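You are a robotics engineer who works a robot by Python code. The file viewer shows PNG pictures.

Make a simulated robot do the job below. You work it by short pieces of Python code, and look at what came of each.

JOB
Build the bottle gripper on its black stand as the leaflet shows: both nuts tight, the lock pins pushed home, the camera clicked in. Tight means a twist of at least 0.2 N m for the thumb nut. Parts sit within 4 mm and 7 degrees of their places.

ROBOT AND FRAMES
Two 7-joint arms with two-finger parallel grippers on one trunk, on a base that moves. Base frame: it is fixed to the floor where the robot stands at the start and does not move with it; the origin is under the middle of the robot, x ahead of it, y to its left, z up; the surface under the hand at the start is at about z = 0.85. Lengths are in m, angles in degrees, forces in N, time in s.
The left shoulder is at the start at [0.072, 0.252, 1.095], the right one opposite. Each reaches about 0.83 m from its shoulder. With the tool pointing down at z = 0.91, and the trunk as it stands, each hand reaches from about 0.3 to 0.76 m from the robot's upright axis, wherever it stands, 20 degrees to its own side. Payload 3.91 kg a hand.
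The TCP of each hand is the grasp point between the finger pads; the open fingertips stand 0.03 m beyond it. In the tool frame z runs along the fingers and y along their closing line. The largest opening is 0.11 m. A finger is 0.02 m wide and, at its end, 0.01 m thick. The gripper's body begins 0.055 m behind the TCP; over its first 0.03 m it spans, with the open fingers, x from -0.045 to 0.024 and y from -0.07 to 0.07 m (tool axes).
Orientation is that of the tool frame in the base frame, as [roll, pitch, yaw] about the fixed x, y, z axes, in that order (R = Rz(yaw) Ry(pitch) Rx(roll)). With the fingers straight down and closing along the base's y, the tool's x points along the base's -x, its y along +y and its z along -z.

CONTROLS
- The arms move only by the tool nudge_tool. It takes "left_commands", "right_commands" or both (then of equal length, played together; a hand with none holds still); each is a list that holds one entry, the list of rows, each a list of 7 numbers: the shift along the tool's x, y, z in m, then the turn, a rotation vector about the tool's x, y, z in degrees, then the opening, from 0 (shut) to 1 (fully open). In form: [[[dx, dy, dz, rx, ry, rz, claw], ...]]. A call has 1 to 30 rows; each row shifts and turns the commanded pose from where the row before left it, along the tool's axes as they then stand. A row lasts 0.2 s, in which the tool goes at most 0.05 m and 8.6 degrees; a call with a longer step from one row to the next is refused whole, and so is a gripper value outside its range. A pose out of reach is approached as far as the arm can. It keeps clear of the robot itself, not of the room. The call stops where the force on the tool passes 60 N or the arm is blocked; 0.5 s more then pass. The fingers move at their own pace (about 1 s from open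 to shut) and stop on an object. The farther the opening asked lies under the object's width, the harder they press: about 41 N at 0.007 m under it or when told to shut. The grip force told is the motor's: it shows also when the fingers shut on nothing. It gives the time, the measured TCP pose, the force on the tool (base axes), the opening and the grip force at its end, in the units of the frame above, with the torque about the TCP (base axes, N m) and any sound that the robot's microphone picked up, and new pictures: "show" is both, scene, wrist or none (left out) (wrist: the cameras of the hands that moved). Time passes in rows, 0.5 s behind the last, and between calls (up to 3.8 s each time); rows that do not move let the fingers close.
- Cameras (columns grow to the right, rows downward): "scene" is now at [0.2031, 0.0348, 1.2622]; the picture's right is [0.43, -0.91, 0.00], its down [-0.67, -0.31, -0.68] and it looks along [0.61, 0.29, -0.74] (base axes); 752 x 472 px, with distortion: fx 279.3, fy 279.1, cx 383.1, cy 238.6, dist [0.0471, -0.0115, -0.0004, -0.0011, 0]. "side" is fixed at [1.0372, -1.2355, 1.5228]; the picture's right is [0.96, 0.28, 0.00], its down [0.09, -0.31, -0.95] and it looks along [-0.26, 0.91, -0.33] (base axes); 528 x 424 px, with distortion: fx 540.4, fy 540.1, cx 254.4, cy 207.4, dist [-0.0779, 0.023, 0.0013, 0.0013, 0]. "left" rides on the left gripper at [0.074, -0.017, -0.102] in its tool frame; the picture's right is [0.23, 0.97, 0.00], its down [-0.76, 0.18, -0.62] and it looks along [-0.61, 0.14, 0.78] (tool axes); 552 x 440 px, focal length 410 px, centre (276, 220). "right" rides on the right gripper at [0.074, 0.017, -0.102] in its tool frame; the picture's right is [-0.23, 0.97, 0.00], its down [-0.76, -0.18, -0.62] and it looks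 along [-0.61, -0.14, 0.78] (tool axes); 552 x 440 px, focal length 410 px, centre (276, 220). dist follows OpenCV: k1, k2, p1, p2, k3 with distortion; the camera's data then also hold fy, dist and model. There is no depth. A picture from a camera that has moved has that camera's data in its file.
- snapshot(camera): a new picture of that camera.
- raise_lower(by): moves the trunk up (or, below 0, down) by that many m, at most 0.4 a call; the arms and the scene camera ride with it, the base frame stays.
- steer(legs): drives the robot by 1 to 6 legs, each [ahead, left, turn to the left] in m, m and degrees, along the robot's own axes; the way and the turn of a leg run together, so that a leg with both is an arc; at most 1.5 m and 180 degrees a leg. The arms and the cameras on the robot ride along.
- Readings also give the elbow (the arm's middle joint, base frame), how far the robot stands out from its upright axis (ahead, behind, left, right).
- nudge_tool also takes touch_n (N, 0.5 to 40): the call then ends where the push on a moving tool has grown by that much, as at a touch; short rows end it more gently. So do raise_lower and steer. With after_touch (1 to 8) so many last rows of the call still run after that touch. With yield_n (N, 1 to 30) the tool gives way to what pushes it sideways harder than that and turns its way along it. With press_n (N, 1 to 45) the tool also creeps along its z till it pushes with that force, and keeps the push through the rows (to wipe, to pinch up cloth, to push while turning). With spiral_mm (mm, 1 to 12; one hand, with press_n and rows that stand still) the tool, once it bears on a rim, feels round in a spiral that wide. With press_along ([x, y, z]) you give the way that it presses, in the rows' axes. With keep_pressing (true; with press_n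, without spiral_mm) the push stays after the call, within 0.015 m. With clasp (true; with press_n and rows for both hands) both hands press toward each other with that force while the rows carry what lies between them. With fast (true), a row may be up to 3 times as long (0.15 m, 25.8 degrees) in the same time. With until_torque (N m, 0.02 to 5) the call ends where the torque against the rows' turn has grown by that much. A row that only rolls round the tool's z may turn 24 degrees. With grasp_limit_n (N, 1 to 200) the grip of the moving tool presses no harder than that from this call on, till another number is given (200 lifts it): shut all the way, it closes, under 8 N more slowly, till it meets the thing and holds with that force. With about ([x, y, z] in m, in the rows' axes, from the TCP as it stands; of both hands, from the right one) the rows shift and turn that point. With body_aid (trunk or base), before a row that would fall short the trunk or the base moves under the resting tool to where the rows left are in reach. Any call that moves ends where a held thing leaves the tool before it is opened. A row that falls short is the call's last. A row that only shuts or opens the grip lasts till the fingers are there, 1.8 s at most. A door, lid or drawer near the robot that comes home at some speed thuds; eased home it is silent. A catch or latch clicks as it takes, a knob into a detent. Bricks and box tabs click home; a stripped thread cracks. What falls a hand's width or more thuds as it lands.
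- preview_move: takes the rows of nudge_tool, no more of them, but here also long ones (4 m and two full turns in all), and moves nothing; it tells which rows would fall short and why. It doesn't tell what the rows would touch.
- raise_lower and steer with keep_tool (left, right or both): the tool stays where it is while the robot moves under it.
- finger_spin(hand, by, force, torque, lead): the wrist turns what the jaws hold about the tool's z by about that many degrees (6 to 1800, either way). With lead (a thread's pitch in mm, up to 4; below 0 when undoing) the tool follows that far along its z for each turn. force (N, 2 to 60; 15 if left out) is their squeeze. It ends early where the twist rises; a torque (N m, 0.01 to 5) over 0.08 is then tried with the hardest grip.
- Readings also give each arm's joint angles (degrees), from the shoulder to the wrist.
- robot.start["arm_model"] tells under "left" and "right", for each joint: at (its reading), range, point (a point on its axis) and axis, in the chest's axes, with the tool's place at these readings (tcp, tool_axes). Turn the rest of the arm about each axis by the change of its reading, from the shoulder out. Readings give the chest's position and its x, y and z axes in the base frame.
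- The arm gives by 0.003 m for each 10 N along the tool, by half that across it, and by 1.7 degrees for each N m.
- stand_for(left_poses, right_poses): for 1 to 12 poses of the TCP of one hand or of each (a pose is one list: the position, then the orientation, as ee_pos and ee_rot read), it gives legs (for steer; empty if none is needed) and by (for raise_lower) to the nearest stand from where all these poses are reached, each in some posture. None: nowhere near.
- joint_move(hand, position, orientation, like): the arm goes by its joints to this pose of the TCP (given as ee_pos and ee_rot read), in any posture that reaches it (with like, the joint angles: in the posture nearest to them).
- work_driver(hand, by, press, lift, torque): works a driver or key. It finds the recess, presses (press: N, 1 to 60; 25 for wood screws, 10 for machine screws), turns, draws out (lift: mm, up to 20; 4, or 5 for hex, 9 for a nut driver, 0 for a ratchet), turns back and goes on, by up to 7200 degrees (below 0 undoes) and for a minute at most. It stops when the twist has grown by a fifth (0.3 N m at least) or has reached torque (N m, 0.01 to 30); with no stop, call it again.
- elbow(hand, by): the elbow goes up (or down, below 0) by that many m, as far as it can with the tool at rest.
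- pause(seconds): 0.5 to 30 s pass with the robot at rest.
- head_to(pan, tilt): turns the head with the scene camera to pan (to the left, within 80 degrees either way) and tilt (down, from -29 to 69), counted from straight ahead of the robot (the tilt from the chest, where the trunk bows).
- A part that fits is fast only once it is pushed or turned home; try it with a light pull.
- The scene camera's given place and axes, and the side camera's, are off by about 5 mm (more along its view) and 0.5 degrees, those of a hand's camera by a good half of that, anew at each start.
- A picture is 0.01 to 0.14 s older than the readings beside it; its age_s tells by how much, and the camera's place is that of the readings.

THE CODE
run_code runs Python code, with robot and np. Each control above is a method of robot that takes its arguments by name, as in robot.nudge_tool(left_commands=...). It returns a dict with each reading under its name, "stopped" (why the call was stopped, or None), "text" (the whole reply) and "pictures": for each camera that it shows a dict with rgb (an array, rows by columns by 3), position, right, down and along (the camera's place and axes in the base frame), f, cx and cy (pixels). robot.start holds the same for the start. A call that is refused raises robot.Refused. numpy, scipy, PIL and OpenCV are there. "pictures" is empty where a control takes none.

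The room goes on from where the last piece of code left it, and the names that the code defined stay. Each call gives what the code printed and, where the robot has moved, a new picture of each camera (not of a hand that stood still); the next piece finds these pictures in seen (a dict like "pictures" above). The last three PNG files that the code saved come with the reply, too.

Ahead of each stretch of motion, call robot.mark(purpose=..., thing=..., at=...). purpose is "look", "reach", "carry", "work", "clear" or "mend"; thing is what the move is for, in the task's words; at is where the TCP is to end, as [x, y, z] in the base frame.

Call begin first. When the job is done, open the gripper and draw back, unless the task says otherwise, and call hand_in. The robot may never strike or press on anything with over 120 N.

Request:
begin()

```text
The code runs in /workdir/runs/start0.
time: 0.0
left_ee_pos: [0.3568, 0.244, 1.1574]
left_ee_rot: [180.0, -0.1, 180.0]
left_ft_force: [-0.4, 0.9, 0.0]
left_moment: [-0.02, 0.01, 0.03]
left_grip_width: 0.1099
left_finger_force: 0.0
left_joint angles: [17.0, 134.9, 45.7, 118.3, 139.8, -88.2, 51.3]
left_elbow: [0.1475, 0.4727, 1.333]
right_ee_pos: [0.4303, -0.0523, 1.1249]
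right_ee_rot: [-180.0, 0.1, 180.0]
right_ft_force: [-0.1, -0.9, 0.2]
right_moment: [-0.01, 0.02, 0.01]
right_grip_width: 0.1099
right_finger_force: 0.0
right_joint angles: [132.3, 17.5, -65.7, 98.4, -72.9, 115.2, -92.7]
right_elbow: [0.3864, -0.3273, 1.1747]
trunk travel left (down, up): [-0.359, 0.155]
robot x, y, heading: [0.0022, -0.0026, -0.1]
stands out: [0.481, 0.304, 0.551, 0.395]
chest position: [0.0539, -0.0002, 1.1053]
chest axes: [[0.865, 0.0, -0.5017], [0.0, 1.0, 0.0], [0.5017, 0.0, 0.865]]
head pan, tilt: [25.2, 47.3]
at 0 s; pictures: scene, right, left, side
```

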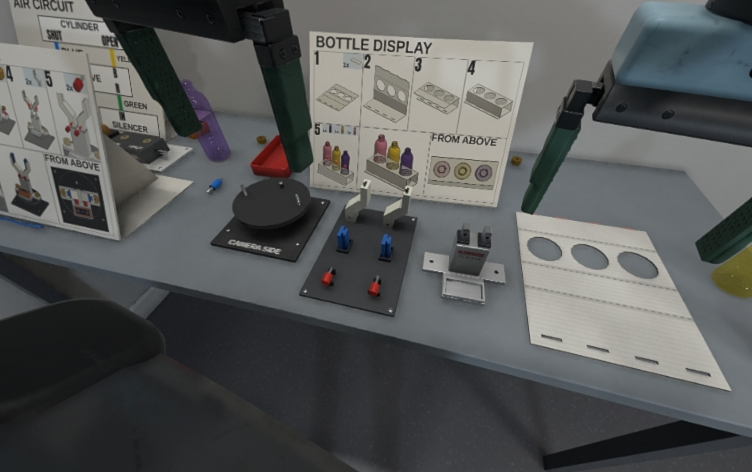

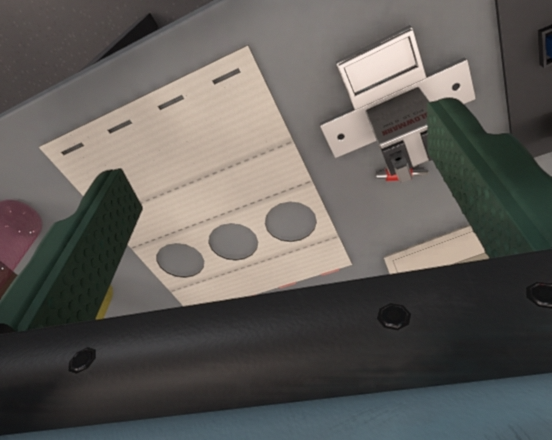

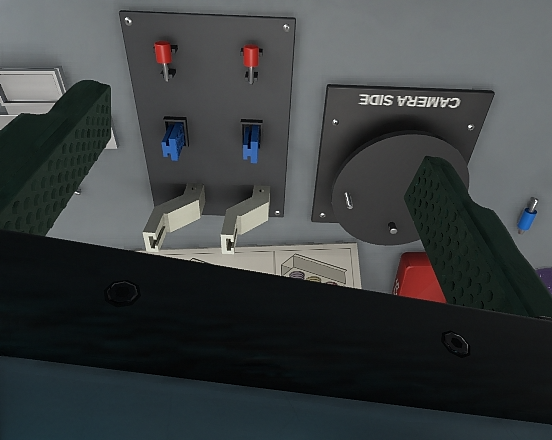

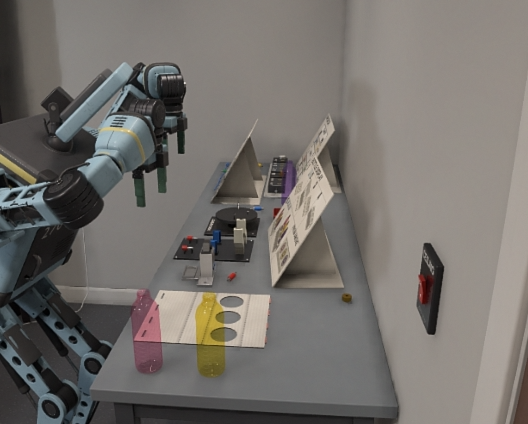

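```python
from PIL import Image
import cv2, os
print(robot.start.keys())
print(robot.start['arm_model'])
for k,v in robot.start['pictures'].items():
    print(k,{a:(b if a!='rgb' else b.shape) for a,b in v.items()})
def save(p,name,crop=None,scale=2):
    im=Image.fromarray(p['rgb'] if isinstance(p,dict) else p)
    if crop: im=im.crop(crop)
    im=im.resize((int(im.width*scale),int(im.height*scale)),Image.LANCZOS)
    im.save(name)
P0=robot.start['pictures']
robot.mark(purpose='look',thing='leaflet',at=[0.3568, 0.244, 1.1574])
r=robot.head_to(pan=62,tilt=28)
print(r['text'])
PL=r['pictures']['scene']
save(PL,'a.png')
```

```text
dict_keys(['stopped', 'text', 'time', 'left_ee_pos', 'left_ee_rot', 'left_ft_force', 'left_moment', 'left_grip_width', 'left_finger_force', 'left_joint angles', 'left_elbow', 'right_ee_pos', 'right_ee_rot', 'right_ft_force', 'right_moment', 'right_grip_width', 'right_finger_force', 'right_joint angles', 'right_elbow', 'trunk travel left (down, up)', 'robot x, y, heading', 'stands out', 'chest position', 'chest axes', 'head pan, tilt', 'pictures', 'arm_model'])
{'left': {'at': [16.96, 134.9, 45.7, 118.28, 139.84, -88.23, 51.34], 'range': [[-66.0, 170.0], [-23.0, 147.0], [-147.0, 147.0], [2.0, 144.0], [-164.0, 164.0], [-115.0, 115.0], [-172.0, 172.0]], 'point': [[0.02, 0.182, 0.0], [0.02, 0.252, 0.0], [-0.0006, 0.3227, 0.0674], [-0.0329, 0.4726, 0.2454], [0.0236, 0.4074, 0.3012], [0.1397, 0.2444, 0.361], [0.1673, 0.2444, 0.3134]], 'axis': [[0.0, -1.0, 0.0], [0.9565, 0.0, 0.2917], [0.2059, -0.7083, -0.6752], [0.8288, 0.493, -0.2644], [-0.5557, 0.7804, -0.2866], [-0.6754, -0.6248, -0.3917], [-0.5017, 0.0, 0.8651]], 'slides': [False, False, False, False, False, False, False], 'tcp': [0.235, 0.2444, 0.1967], 'tool_axes': [[-0.8651, 0.0, -0.5017], [0.0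, 1.0, 0.0], [0.5017, 0.0, -0.8651]]}, 'right': {'at': [132.31, 17.48, -65.72, 98.44, -72.87, 115.16, -92.67], 'range': [[-66.0, 170.0], [-23.0, 147.0], [-147.0, 147.0], [2.0, 144.0], [-164.0, 164.0], [-115.0, 115.0], [-172.0, 172.0]], 'point': [[0.02, -0.182, 0.0], [0.02, -0.252, 0.0], [0.0904, -0.282, 0.0641], [0.2525, -0.3259, 0.2283], [0.2557, -0.2421, 0.2878], [0.2188, -0.0532, 0.369], [0.2464, -0.0532, 0.3214]], 'axis': [[0.0, -1.0, 0.0], [0.6731, 0.0, -0.7395], [0.7054, -0.3004, 0.642], [-0.705, -0.3922, 0.591], [-0.1769, 0.9041, 0.3889], [-0.864, 0.0466, -0.5014], [0.5019, 0.0, -0.8649]], 'slides': [False, False, False, False, False, False, False], 'tcp': [0.3141, -0.0532, 0.2047], 'tool_axes': [[-0.8649, 0.0, -0.5019], [0.0, 1.0, 0.0], [0.5019, 0.0, -0.8649]]}}
scene {'position': array([0.2031, 0.0348, 1.2622]), 'right': array([ 0.4254, -0.905 ,  0.    ]), 'down': array([-0.6655, -0.3128, -0.6777]), 'along': array([ 0.6134,  0.2883, -0.7353]), 'f': 279.3, 'cx': 383.1, 'cy': 238.6, 'fy': 279.1, 'dist': array([ 0.0471, -0.0115, -0.0004, -0.0011,  0.    ]), 'model': 'radial', 'age_s': 0.023, 'rgb': (472, 752, 3)}
right {'position': array([ 0.3557, -0.0373,  1.226 ]), 'right': array([ 2.281e-01,  9.737e-01, -6.000e-04]), 'down': array([ 0.7606, -0.1779,  0.6243]), 'along': array([ 0.6077, -0.1429, -0.7812]), 'f': 410.4, 'cx': 276.0, 'cy': 220.0, 'age_s': 0.029, 'rgb': (440, 552, 3)}
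left {'position': array([0.2828, 0.2278, 1.2597]), 'right': array([-2.262e-01,  9.740e-01,  4.000e-04]), 'down': array([0.7619, 0.1767, 0.6231]), 'along': array([ 0.6069,  0.1413, -0.7822]), 'f': 410.4, 'cx': 276.0, 'cy': 220.0, 'age_s': 0.047, 'rgb': (440, 552, 3)}
side {'position': array([ 1.0372, -1.2355,  1.5228]), 'right': array([0.9613, 0.2756, 0.    ]), 'down': array([ 0.0899, -0.3136, -0.9453]), 'along': array([-0.2605,  0.9087, -0.3262]), 'f': 540.4, 'cx': 254.4, 'cy': 207.4, 'fy': 540.1, 'dist': array([-0.0779,  0.023 ,  0.0013,  0.0013,  0.    ]), 'model': 'radial', 'age_s': 0.11, 'rgb': (424, 528, 3)}
time: 1.4
left_ee_pos: [0.3568, 0.244, 1.1573]
left_ee_rot: [180.0, -0.1, 180.0]
left_ft_force: [0.7, 0.3, 0.3]
left_moment: [0.01, -0.01, -0.01]
left_grip_width: 0.1099
left_finger_force: 0.0
left_joint angles: [17.0, 134.9, 45.7, 118.3, 139.8, -88.2, 51.3]
left_elbow: [0.1475, 0.4727, 1.333]
right_ee_pos: [0.4303, -0.0523, 1.1249]
right_ee_rot: [-180.0, 0.1, 180.0]
right_ft_force: [-0.6, -0.1, 0.9]
right_moment: [-0.01, -0.03, 0.03]
right_grip_width: 0.1099
right_finger_force: 0.1
right_joint angles: [132.3, 17.5, -65.7, 98.4, -72.9, 115.2, -92.7]
right_elbow: [0.3864, -0.3273, 1.1747]
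trunk travel left (down, up): [-0.359, 0.155]
robot x, y, heading: [0.0022, -0.0026, -0.1]
stands out: [0.481, 0.304, 0.551, 0.395]
chest position: [0.0539, -0.0002, 1.1053]
chest axes: [[0.865, 0.0, -0.5017], [0.0, 1.0, 0.0], [0.5017, 0.0, 0.865]]
head pan, tilt: [62.0, 28.0]
at 1 s; pictures: scene, side, a.png
```

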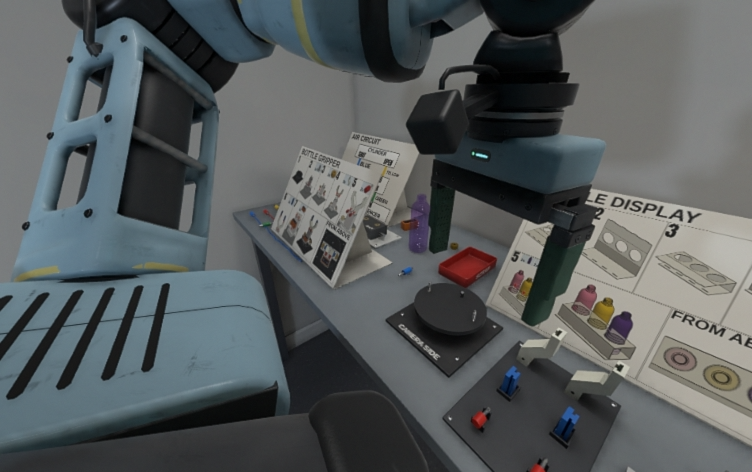

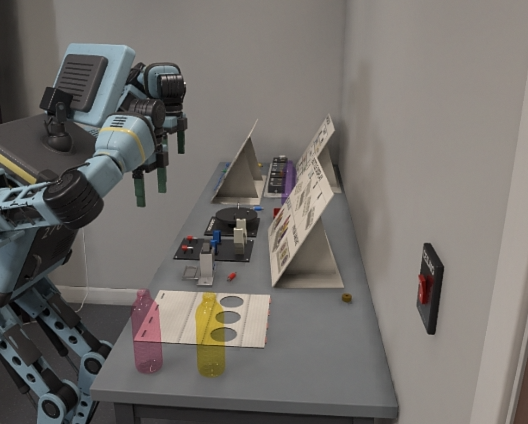

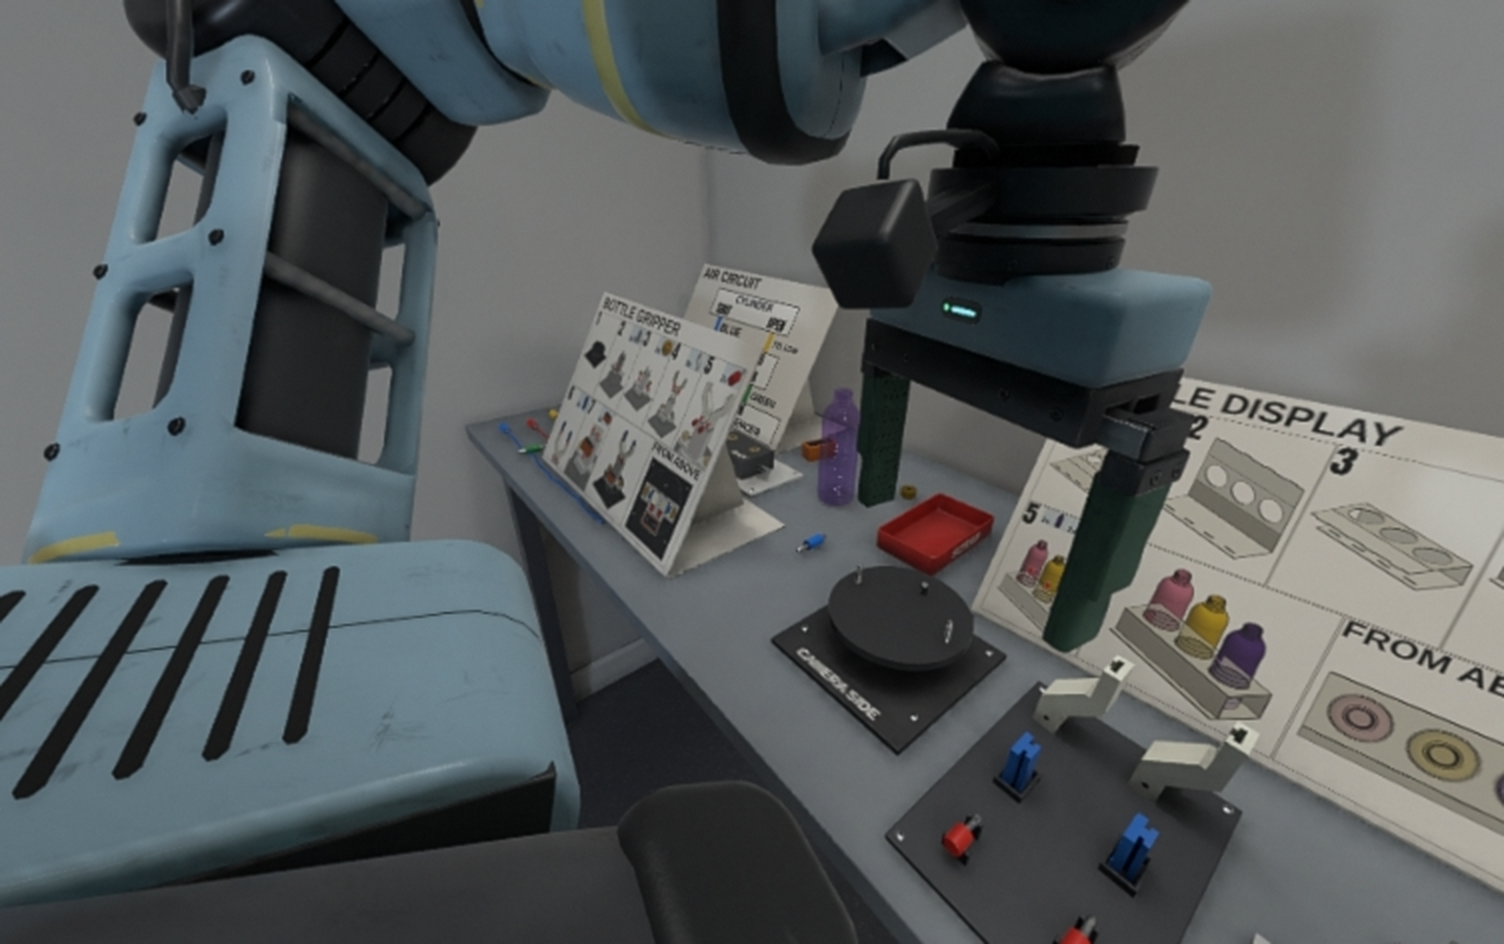

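```python
from scipy.spatial.transform import Rotation as Rot, Slerp
np.set_printoptions(precision=4,suppress=True,linewidth=160)
def camR(p): return np.stack([p['right'],p['down'],p['along']],1).astype(float)
def camK(p): return np.array([[p['f'],0,p['cx']],[0,p.get('fy',p['f']),p['cy']],[0,0,1.]])
def camD(p): return np.array(p.get('dist',np.zeros(5)),float)
def ray(p,u,v):
    x=cv2.undistortPoints(np.array([[[u,v]]],float),camK(p),camD(p))[0,0]
    d=camR(p)@np.array([x[0],x[1],1.]); return np.array(p['position'],float),d/np.linalg.norm(d)
def onz(p,u,v,z):
    o,d=ray(p,u,v); return o+d*(z-o[2])/d[2]
def proj(p,X):
    X=np.atleast_2d(np.array(X,float)); c=(X-p['position'])@camR(p)
    return cv2.projectPoints(c,np.zeros(3),np.zeros(3),camK(p),camD(p))[0].reshape(-1,2).squeeze()
def tri(*obs):
    A=np.zeros((3,3));b=np.zeros(3)
    for p,u,v in obs:
        o,d=ray(p,u,v);M=np.eye(3)-np.outer(d,d);A+=M;b+=M@o
    X=np.linalg.solve(A,b)
    return X,[np.round(proj(p,X)-[u,v],1).tolist() for p,u,v in obs]
save(PL,'a.png',(230,110,450,310),5)
save(P0['scene'],'b.png',(180,130,540,330),4)
save(P0['side'],'c.png',(140,110,380,330),5)
for uv in [(335,287),(272,229),(391,262)]: print(onz(PL,*uv,0.85))
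print(tri((P0['scene'],300,294),(P0['left'],295,17)))
print(tri((P0['scene'],394,317),(P0['left'],120,11)))
print(tri((P0['scene'],211,241),(P0['left'],494,91)))
print(tri((P0['scene'],295,260),(P0['left'],327,85)))
```

```text
[0.333  0.6433 0.85  ]
[0.2474 1.0676 0.85  ]
[0.5156 0.6781 0.85  ]
(array([0.365, 0.263, 0.862]), [[-1.2, 0.9], [-1.5, 2.3]])
(array([0.3976, 0.1087, 0.8523]), [[-0.9, 0.9], [-1.0, 2.0]])
(array([0.3783, 0.4564, 0.888 ]), [[-1.0, 0.4], [-1.6, 1.4]])
(array([0.4139, 0.3073, 0.8717]), [[-1.0, 0.8], [-1.4, 1.9]])
at 1 s; pictures: a.png, b.png, c.png
```

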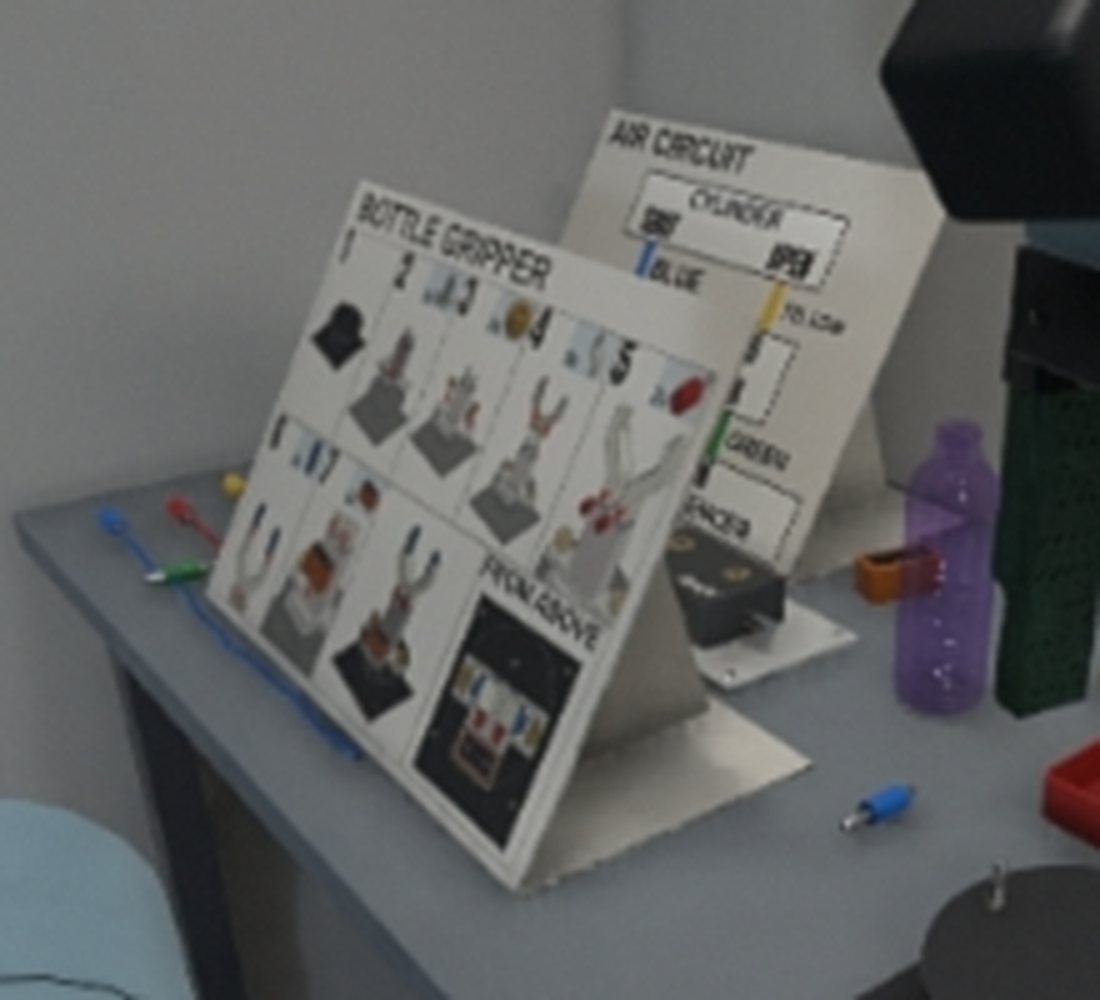

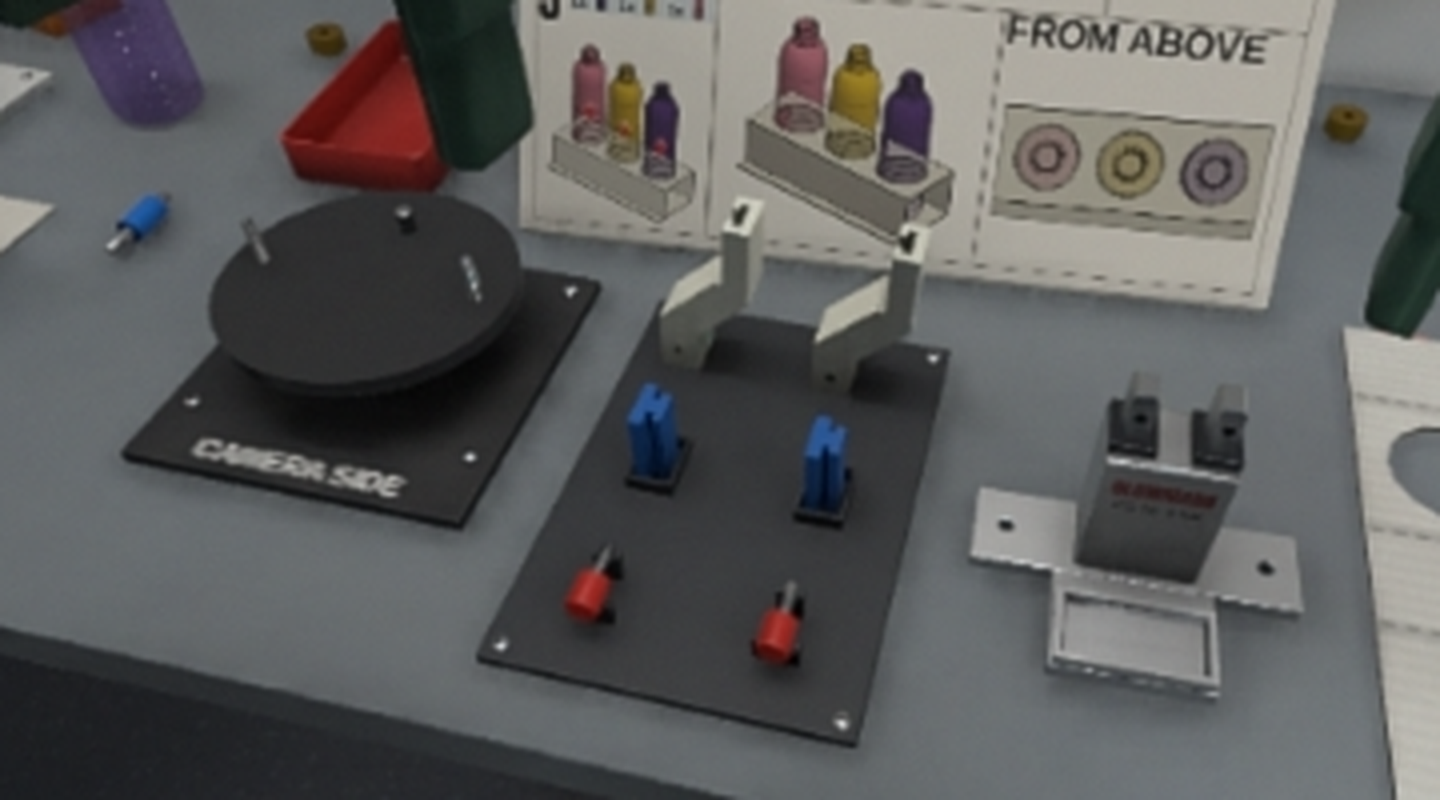

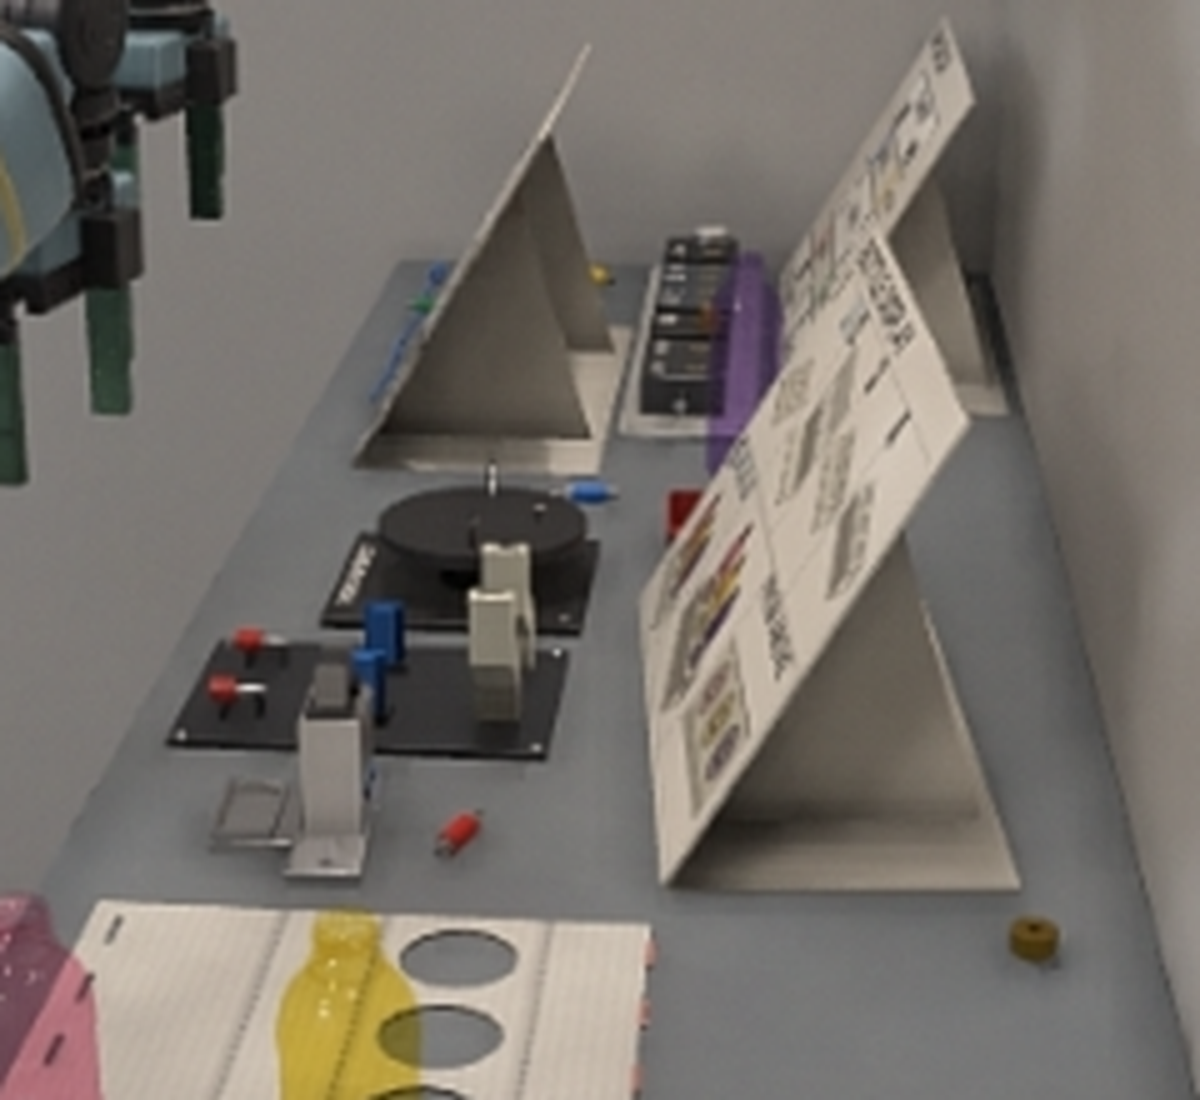

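```python
def snap(cam,n=1):
    ps=[robot.snapshot(camera=cam) for i in range(n)]
    p=dict(ps[0]['pictures'][cam])
    if n>1: p['rgb']=np.mean([q['pictures'][cam]['rgb'].astype(float) for q in ps],0).round().astype(np.uint8)
    p['t']=ps[-1].get('time')
    return p
s=robot.snapshot(camera='scene'); print(s['text'])
PL=snap('scene',4); print(PL['t'])
src=np.float32([[230+360/5,110+178/5],[230+762/5,110+328/5],[230+522/5,110+890/5],[230+203/5,110+592/5]])
H=cv2.getPerspectiveTransform(src,np.float32([[0,0],[1400,0],[1400,980],[0,980]]))
Image.fromarray(cv2.warpPerspective(PL['rgb'],H,(1400,980),flags=cv2.INTER_CUBIC)).save('a.png')
print(tri((PL,230+762/5,110+328/5),(P0['side'],140+590/5,110+45/5)))
print(tri((PL,230+522/5,110+890/5),(P0['side'],140+355/5,110+467/5)))
print('nutR',tri((P0['scene'],180+1347/4,130+122/4),(P0['side'],140+1035/5,110+938/5)))
print('nutL',onz(P0['scene'],180+327/4,130+40/4,0.856),onz(PL,454,246,0.856))
print('cam',onz(PL,410,224,0.865))
print('bottle',onz(PL,418.5,248,0.85))
```

```text
taken
None
(array([0.4926, 0.6842, 1.1442]), [[0.6, -16.0], [-2.1, 9.8]])
(array([0.3274, 0.6324, 0.8539]), [[-0.2, 0.8], [0.3, -0.4]])
nutR (array([ 0.9283, -0.0043,  0.8634]), [[0.0, 0.3], [0.2, -0.3]])
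nutL [0.7424 0.6729 0.856 ] [0.7326 0.6578 0.856 ]
cam [0.6886 0.8456 0.865 ]
bottle [0.6327 0.7083 0.85  ]
at 1 s; pictures: a.png
```

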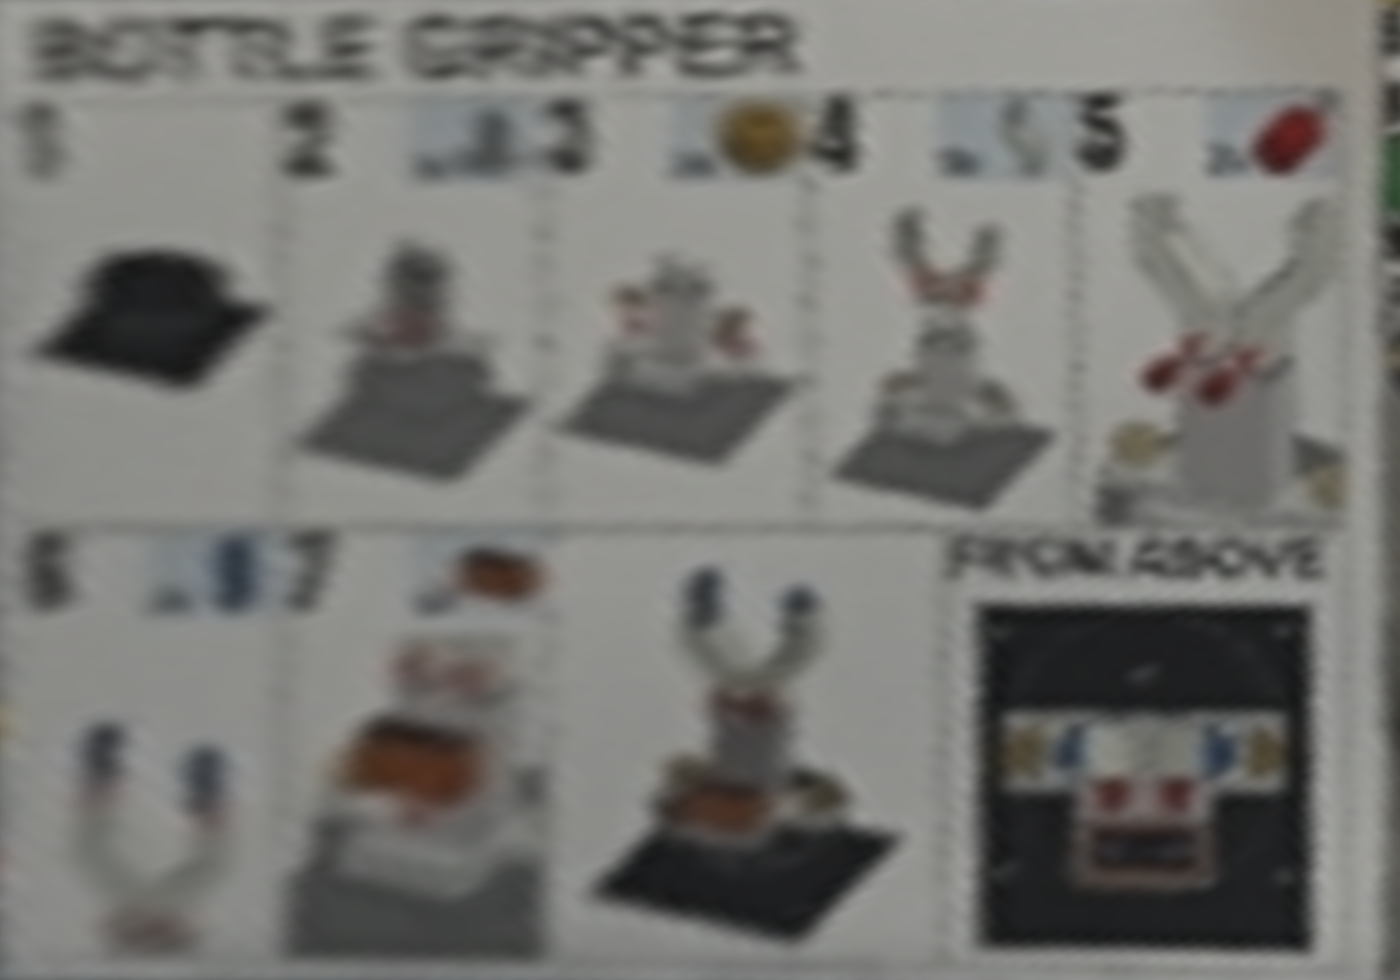

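```python
L0=snap('left',6); R0=snap('right',6); S0=snap('side',6)
save(L0,'a.png',(110,0,310,270),5)
save(L0,'b.png',(300,70,552,310),5)
save(R0,'c.png',(305,10,495,200),6)
```

```text
at 1 s; pictures: a.png, b.png, c.png
```

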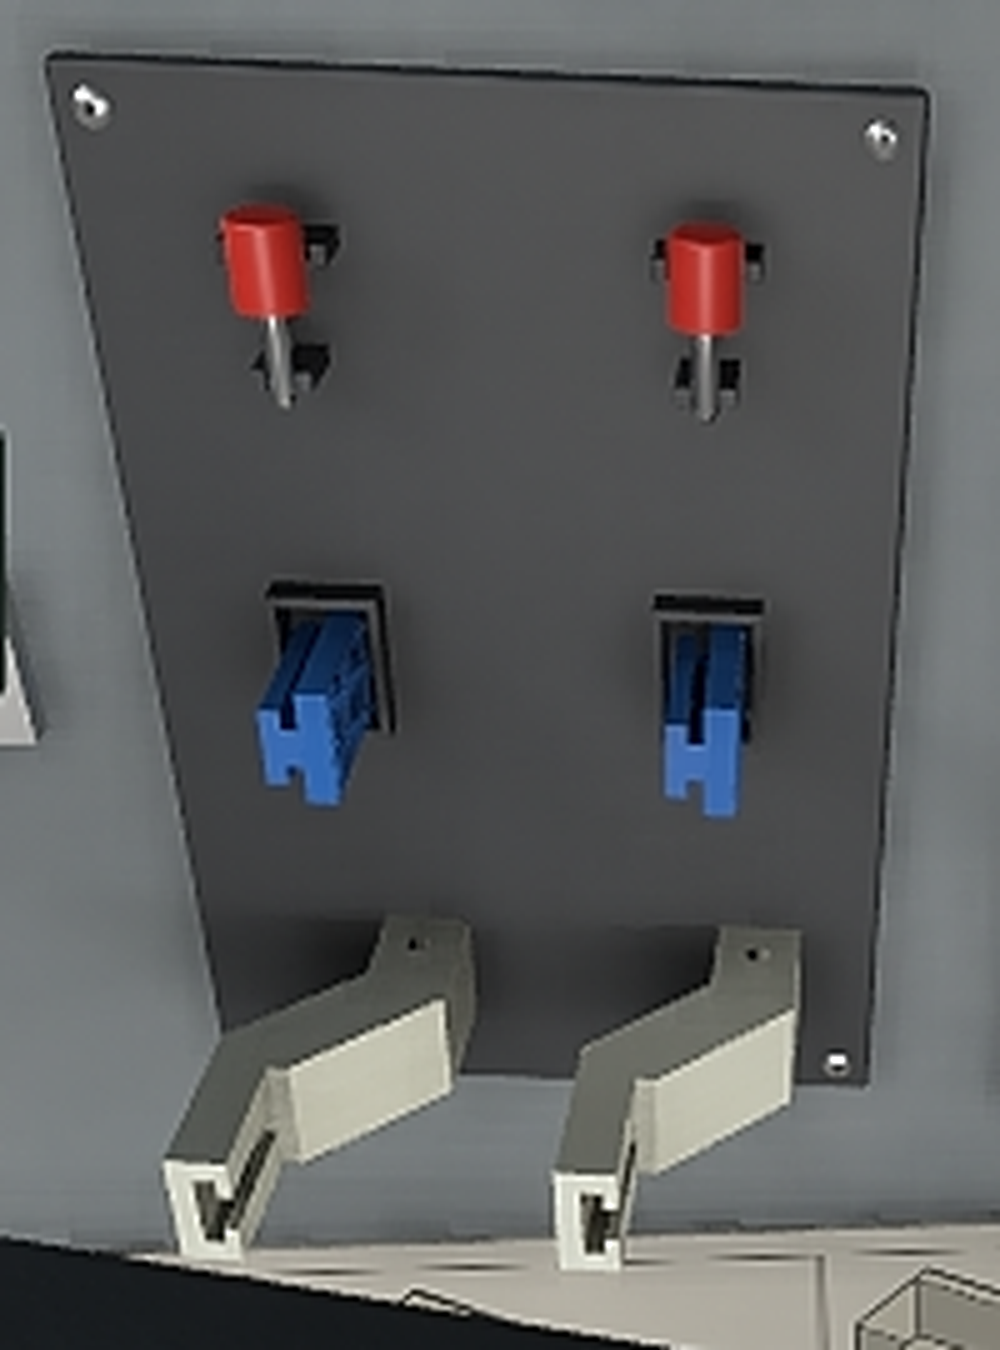

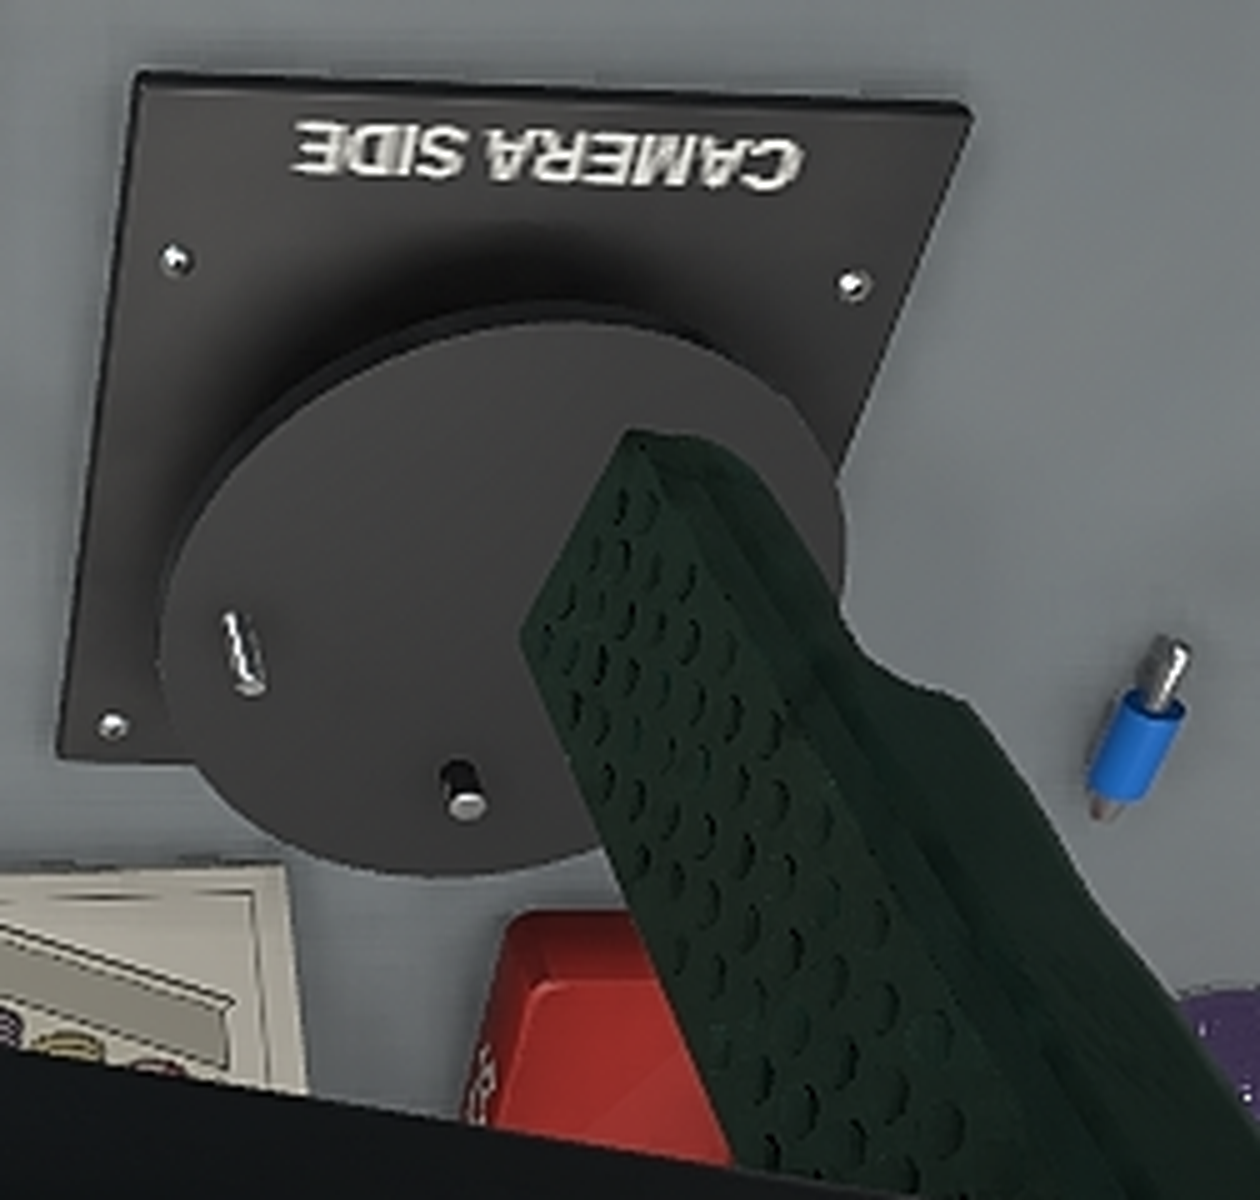

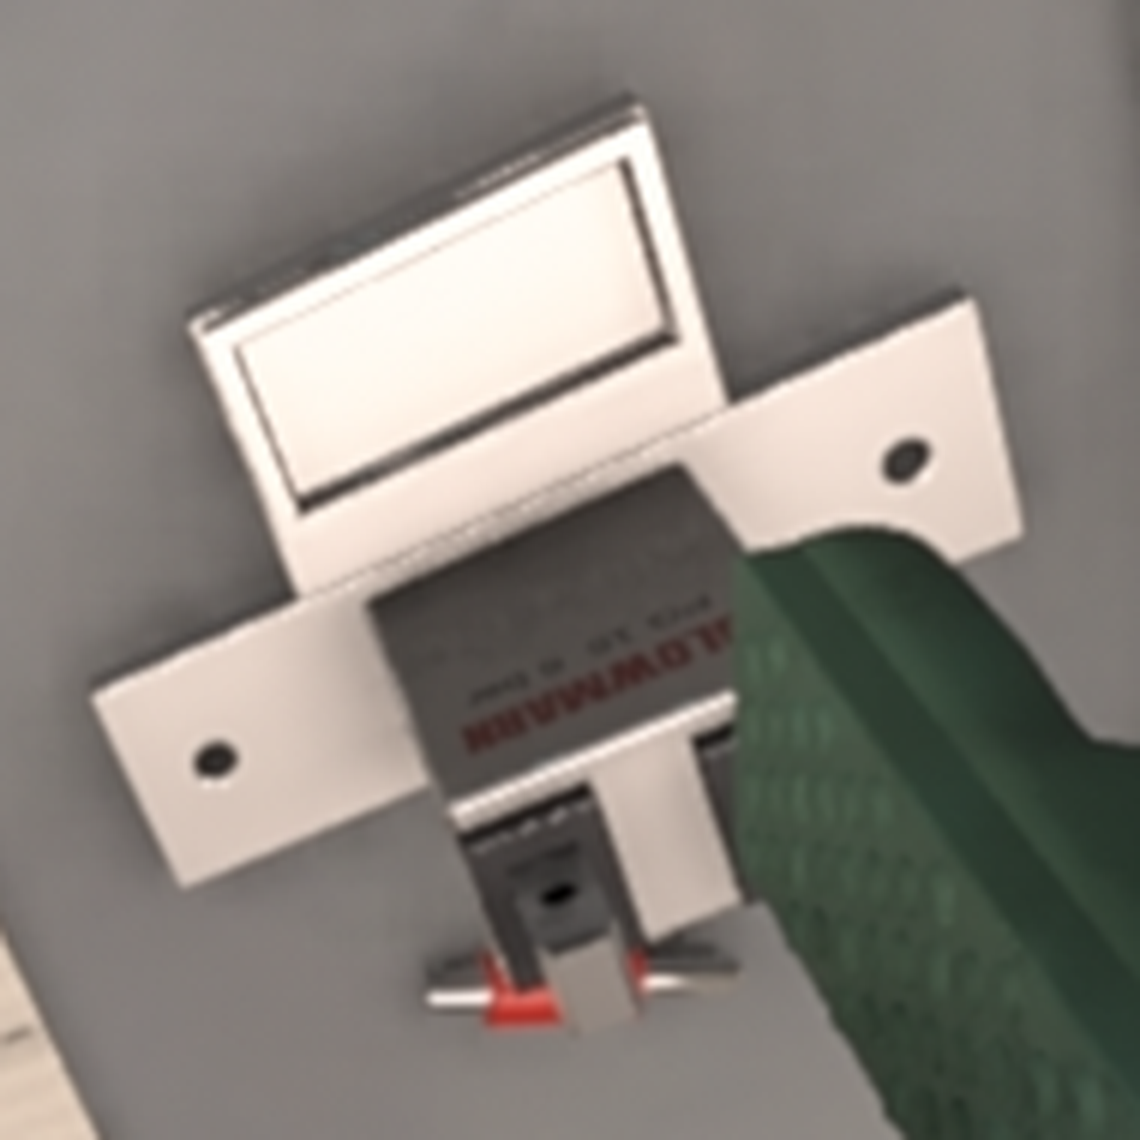

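```python
from scipy.optimize import least_squares
SC=P0['scene']
def cs(x0,y0,s): return lambda x,y:(x0+x/s,y0+y/s)
fs=cs(180,130,4); fl=cs(110,0,5); fl2=cs(300,70,5); fr=cs(305,10,6); fd=cs(140,110,5); fp=cs(0,0,2)
OBS=[]  # (name, camname, pic, u, v)
def add(cam,p,f,**k):
    for n,xy in k.items(): OBS.append((n,cam,p,*f(*xy)))
add('scene',SC,fs,kFL=(501,645),kFR=(842,721),kBR=(932,358),sFL=(192,402),sFR=(469,457),sBR=(570,291),stRt=(466,260),stRb=(477,299),stLt=(248,220),stLb=(263,262),hL=(1006,525),hR=(1266,568),dow=(404,212),nutR=(1347,122),nutL=(327,40),
    f1=(745,213),f2=(912,240),flFR=(1303,606),flBR=(1297,536),flFL=(969,556),flBL=(980,489),tR=(1232,397),tL=(1145,385),p1=(651,398),p2=(828,432))
add('left',L0,fl,kFR=(91,106),kFL=(881,139),kBL=(837,1063),f1=(590,1221),f2=(205,1210),p1=(703,761),p2=(298,748))
add('left',L0,fl2,sFR=(176,260),sFL=(853,285),sBR=(113,724),stRb=(236,620),stRt=(251,688),dow=(468,806))
add('right',R0,fr,hL=(905,459),hR=(215,759),flFR=(91,699),flBR=(185,887),flFL=(972,298),flBL=(1023,535),tR=(594,985))
add('side',S0,fd,hR=(324,862),kFR=(181,735),kBR=(536,747),kBL=(557,653),stLt=(492,462),stLb=(492,494),stRt=(473,517),sBR=(564,618),dow=(540,510),nutR=(1035,938),f1=(506,549),f2=(493,596),flFR=(284,871),flBR=(362,874),tR=(331,675),p1=(384,604),p2=(367,653))
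add('scene',PL,fp,sFL=(806,629),sFR=(914,717),sBR=(989,653),kFL=(899,836),kBR=(1227,809),dow=(924,584),stLt=(859,567),stLb=(859,583),stRt=(950,621),stRb=(948,642),nutL=(908,492))
def corr(p,c):
    q=dict(p); R=camR(p); R2=R@Rot.from_rotvec(c[3:6]).as_matrix()
    q['position']=np.array(p['position'])+R@c[:3]; q['right'],q['down'],q['along']=R2.T; return q
cams=['scene','side','left','right']
def BA(OBS):
    names=sorted({o[0] for o in OBS if sum(q[0]==o[0] for q in OBS)>1})
    X0=[tri(*[(o[2],o[3],o[4]) for o in OBS if o[0]==n])[0] for n in names]
    sig={'scene':(.004,.007),'side':(.005,.007),'left':(.002,.004),'right':(.002,.004)}
    def res(x):
        C=x[:24].reshape(4,6);X=x[24:].reshape(-1,3);r=[]
        for n,c,p,u,v in OBS:
            if n in names: r+=list((proj(corr(p,C[cams.index(c)]),X[names.index(n)])-[u,v])/0.4)
        for i,c in enumerate(cams): r+=list(C[i,:3]/sig[c][0])+list(C[i,3:]/sig[c][1])
        return np.array(r)
    s=least_squares(res,np.r_[np.zeros(24),np.ravel(X0)],loss='soft_l1')
    return dict(zip(cams,s.x[:24].reshape(4,6))),dict(zip(names,s.x[24:].reshape(-1,3))),s
C,X,s=BA(OBS)
print(C); print(np.sqrt(np.mean(s.fun**2)))
for n in X: print(n,X[n])
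def ang(a,b): d=X[a]-X[b]; return np.degrees(np.arctan2(-d[0],d[1])),np.linalg.norm(d)
print(ang('kFL','kFR'),ang('kBL','kBR'),ang('sFL','sFR'),ang('stLb','stRb'),ang('stLt','stRt'),ang('hL','hR'),ang('f1','f2'),ang('kBR','kFR'),ang('sBR','sFR'))
sc=corr(SC,C['scene'])
print('edge',onz(sc,0,243,.85),onz(sc,751,425,.85),onz(sc,683,170,.85))
print('leaflet2',onz(sc,311,188,.85),onz(sc,497,207,.85),tri((sc,533,42),(corr(S0,C['side']),*fd(970,422))),tri((sc,310,32),(corr(S0,C['side']),*fd(876,226))))
```

```text
{'scene': array([-0.0041,  0.0018,  0.0077,  0.001 ,  0.0076, -0.0039]), 'side': array([ 0.0009, -0.0018, -0.0003,  0.0004, -0.0011,  0.0024]), 'left': array([-0.0001,  0.0035, -0.0007, -0.0012, -0.0021, -0.0069]), 'right': array([ 0.0001, -0.0015, -0.0004,  0.0018, -0.0011, -0.0004])}
0.7298420570120572
dow [0.5408 0.4206 0.9142]
f1 [0.5706 0.2433 0.9503]
f2 [0.586  0.1667 0.9502]
flBL [0.5417 0.1083 0.8578]
flBR [ 0.5717 -0.0266  0.862 ]
flFL [0.5037 0.0996 0.8559]
flFR [ 0.5333 -0.0361  0.8636]
hL [0.5248 0.0899 0.859 ]
hR [ 0.5488 -0.0184  0.8622]
kBL [0.5858 0.2989 0.8609]
kBR [0.6133 0.1599 0.8589]
kFL [0.3774 0.2576 0.8596]
kFR [0.405  0.1169 0.8603]
nutL [0.7245 0.6479 0.8637]
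nutR [ 0.9266 -0.0028  0.8635]
p1 [0.4874 0.2481 0.9033]
p2 [0.5035 0.1697 0.9029]
sBR [0.5747 0.3536 0.8625]
sFL [0.4268 0.4707 0.8611]
sFR [0.454  0.3296 0.8625]
stLb [0.4895 0.4655 0.9036]
stLt [0.4899 0.4659 0.927 ]
stRb [0.5138 0.3586 0.9009]
stRt [0.5125 0.358  0.9267]
tR [0.5421 0.0202 0.9552]
(np.float64(11.080602676017126), np.float64(0.1434157065999897)) (np.float64(11.195574081035897), np.float64(0.1416890086557436)) (np.float64(10.922119132681553), np.float64(0.14373279284564022)) (np.float64(12.835342255916544), np.float64(0.10972380172556345)) (np.float64(11.832245045694922), np.float64(0.11023414494035325)) (np.float64(12.474920371821126), np.float64(0.11098130410800983)) (np.float64(11.372351308053593), np.float64(0.07817903095923473)) (np.float64(-78.3316463028722), np.float64(0.2127472951871823)) (np.float64(-78.75355226567362), np.float64(0.12298004467302334))
edge [0.2341 0.8224 0.85  ] [ 0.4595 -0.3324  0.85  ] [ 1.0748 -0.3778  0.85  ]
leaflet2 [0.6194 0.4171 0.85  ] [0.7391 0.0094 0.85  ] (array([0.8741, 0.0526, 1.1171]), [[-0.0, 0.5], [0.1, -0.3]]) (array([0.7565, 0.4535, 1.1169]), [[0.1, 0.4], [0.0, -0.2]])
at 1 s; pictures: none, as the robot has not moved
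```

```python
ST=dict(r)
D0=np.diag([-1.,1,-1])
def RZ(a): return Rot.from_euler('z',a,degrees=True).as_matrix()
def RD(psi): return RZ(psi)@D0
def eul(R): return Rot.from_matrix(R).as_euler('xyz',degrees=True)
def pose(h): return np.array(ST[h+'_ee_pos'],float),Rot.from_euler('xyz',ST[h+'_ee_rot'],degrees=True).as_matrix()
BY=11.3; U=RZ(BY)[:,0]; V=RZ(BY)[:,1]; Z=np.array([0,0,1.])
def B(u,v,z): return u*U+v*V+z*Z
def toB(p): return np.array(p)@RZ(BY)
CL={'left':1.0,'right':1.0}
def upd(r,hands=('left','right'),quiet=False):
    global ST
    ST.update({k:v for k,v in r.items() if k!='pictures'})
    if quiet: return r
    print('t',r.get('time'),'stopped:',r.get('stopped'))
    known=set(robot.start.keys())
    for k in r:
        if k not in known: print('  ',k,':',r[k])
    for h in hands:
        print(' ',h,r[h+'_ee_pos'],r[h+'_ee_rot'],'F',r[h+'_ft_force'],'M',r[h+'_moment'],'w',r[h+'_grip_width'],r[h+'_finger_force'],'\n     q',r[h+'_joint angles'],'elb',r[h+'_elbow'])
    return r
def dense(h,wps,blend=0.04,start=None):
    p0,R0_=start if start is not None else pose(h)
    P=[p0]+[np.array(w[0],float) for w in wps]; Rs=[R0_]; G=[CL[h]]
    for w in wps:
        Rs.append(Rs[-1] if w[1] is None else w[1]); G.append(G[-1] if len(w)<3 or w[2] is None else w[2]/0.11)
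    L=[max(np.linalg.norm(P[i+1]-P[i]),np.degrees(Rot.from_matrix(Rs[i].T@Rs[i+1]).magnitude())*0.05/8.6,1e-5) for i in range(len(wps))]
    S=np.r_[0,np.cumsum(L)]; sl=Slerp(S,Rot.from_matrix(np.array(Rs))); P=np.array(P)
    lin=lambda s:np.array([np.interp(s,S,P[:,k]) for k in range(3)])
    def f(s):
        s=min(max(s,0),S[-1]); p=lin(s)
        for i in range(1,len(S)-1):
            b=min(blend,L[i-1]/2,L[i]/2)
            if b>0 and abs(s-S[i])<b:
                t=(s-S[i]+b)/(2*b); p=(1-t)**2*lin(S[i]-b)+2*t*(1-t)*P[i]+t*t*lin(S[i]+b)
        return p,sl(s).as_matrix(),float(np.interp(s,S,G))
    return f,S[-1]
def prof(n):
    w=np.array([min(1,(i+1)/3,(n-i)/3.5) for i in range(n)]); return np.r_[0,np.cumsum(w)]/w.sum()
def nrows(Lt,step):
    n=1
    while np.diff(prof(n)).max()*Lt>step: n+=1
    return n
def mkrows(f,Lt,n):
    q=[f(s*Lt) for s in prof(n)]
    return [[*(a[1].T@(b[0]-a[0])),*np.degrees(Rot.from_matrix(a[1].T@b[1]).as_rotvec()),min(1,max(0,b[2]))] for a,b in zip(q[:-1],q[1:])]
def plan(left=None,right=None,step=0.042,blend=0.04):
    d={h:dense(h,w,blend) for h,w in (('left',left),('right',right)) if w}
    n=max(nrows(Lt,step) for f,Lt in d.values())
    return {h:[[float(x) for x in row] for row in mkrows(f,Lt,n)] for h,(f,Lt) in d.items()}
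def prev(left=None,right=None,step=0.042,blend=0.04):
    pl=plan(left,right,step,blend)
    while len(list(pl.values())[0])>30: step*=1.2; pl=plan(left,right,step,blend)
    r=robot.preview_move(**{h+'_commands':[v] for h,v in pl.items()}); print('preview',len(list(pl.values())[0]),r['text']); return r
def go(left=None,right=None,step=0.042,blend=0.04,**kw):
    pl=plan(left,right,step,blend); n=len(list(pl.values())[0])
    for i in range(0,n,30):
        r=robot.nudge_tool(**{h+'_commands':[v[i:i+30]] for h,v in pl.items()},**kw)
        for h,v in pl.items(): CL[h]=v[i:i+30][-1][6]
        upd(r,list(pl))
        if r['stopped']: break
    return r
def grip(h,w,n=1,**kw):
    CL[h]=w/0.11
    return upd(robot.nudge_tool(**{h+'_commands':[[[0,0,0,0,0,0,CL[h]]]*n]},**kw),[h])
def mark(pu,th,at): robot.mark(purpose=pu,thing=th,at=[float(x) for x in at])
def P6(p,R): return [float(x) for x in (*p,*eul(R))]
body=(X['hL']+X['hR'])/2; stand=(X['stLt']+X['stRt'])/2
print(body,stand,toB(body),toB(stand),toB(X['nutR']),toB(X['nutL']))
PLc=corr(PL,C['scene']); camo=onz(PLc,410,224,0.868); bot=onz(PLc,418.5,248,0.858); print('cam',camo,toB(camo),'bottle',toB(bot))
xy=lambda p,z:np.array([p[0],p[1],z])
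rr=prev(left=[(xy(body,1.05),RD(12.4),0.08),(xy(body,0.925),None),(xy(body,1.06),None),(xy(stand,1.06),None),(xy(stand,0.97),None)],right=[([0.50,-0.28,1.12],RD(15),0.05)])
print(rr.keys())
print(robot.stand_for(right_poses=[P6(xy(X['nutR'],0.888),RD(27)),P6(xy(X['nutR'],1.0),RD(27))])['text'])
print(robot.stand_for(left_poses=[P6(xy(X['nutL'],0.888),RD(11)),P6(xy(camo,0.89),RD(11)),P6(xy(camo,1.1),RD(11))])['text'])
```

```text
[0.5368 0.0357 0.8606] [0.5012 0.412  0.9268] [ 0.5334 -0.0702  0.8606] [0.5722 0.3057 0.9268] [ 0.908  -0.1843  0.8635] [0.8374 0.4934 0.8637]
cam [0.6863 0.8376 0.868 ] [0.8372 0.6869 0.868 ] bottle [0.7498 0.5597 0.858 ]
preview 27 left hand would fall short: row 5, 6, 7, 8, 9 (row 5: joint 2 at its end (1 is at the shoulder); short by 0.006 m and 0.0 degrees; another posture of the arm reaches the last pose; with body_aid the robot looks for a place from which the rows are in reach)
dict_keys(['stopped', 'text', 'left hand would fall short', 'pictures'])
legs: [[0.3, 0.075, 0.0], [0.0, 0.0, 15.0]]
by: 0.0
legs: [[0.225, 0.3, 0.0]]
by: 0.0
at 1 s; pictures: scene, side
```

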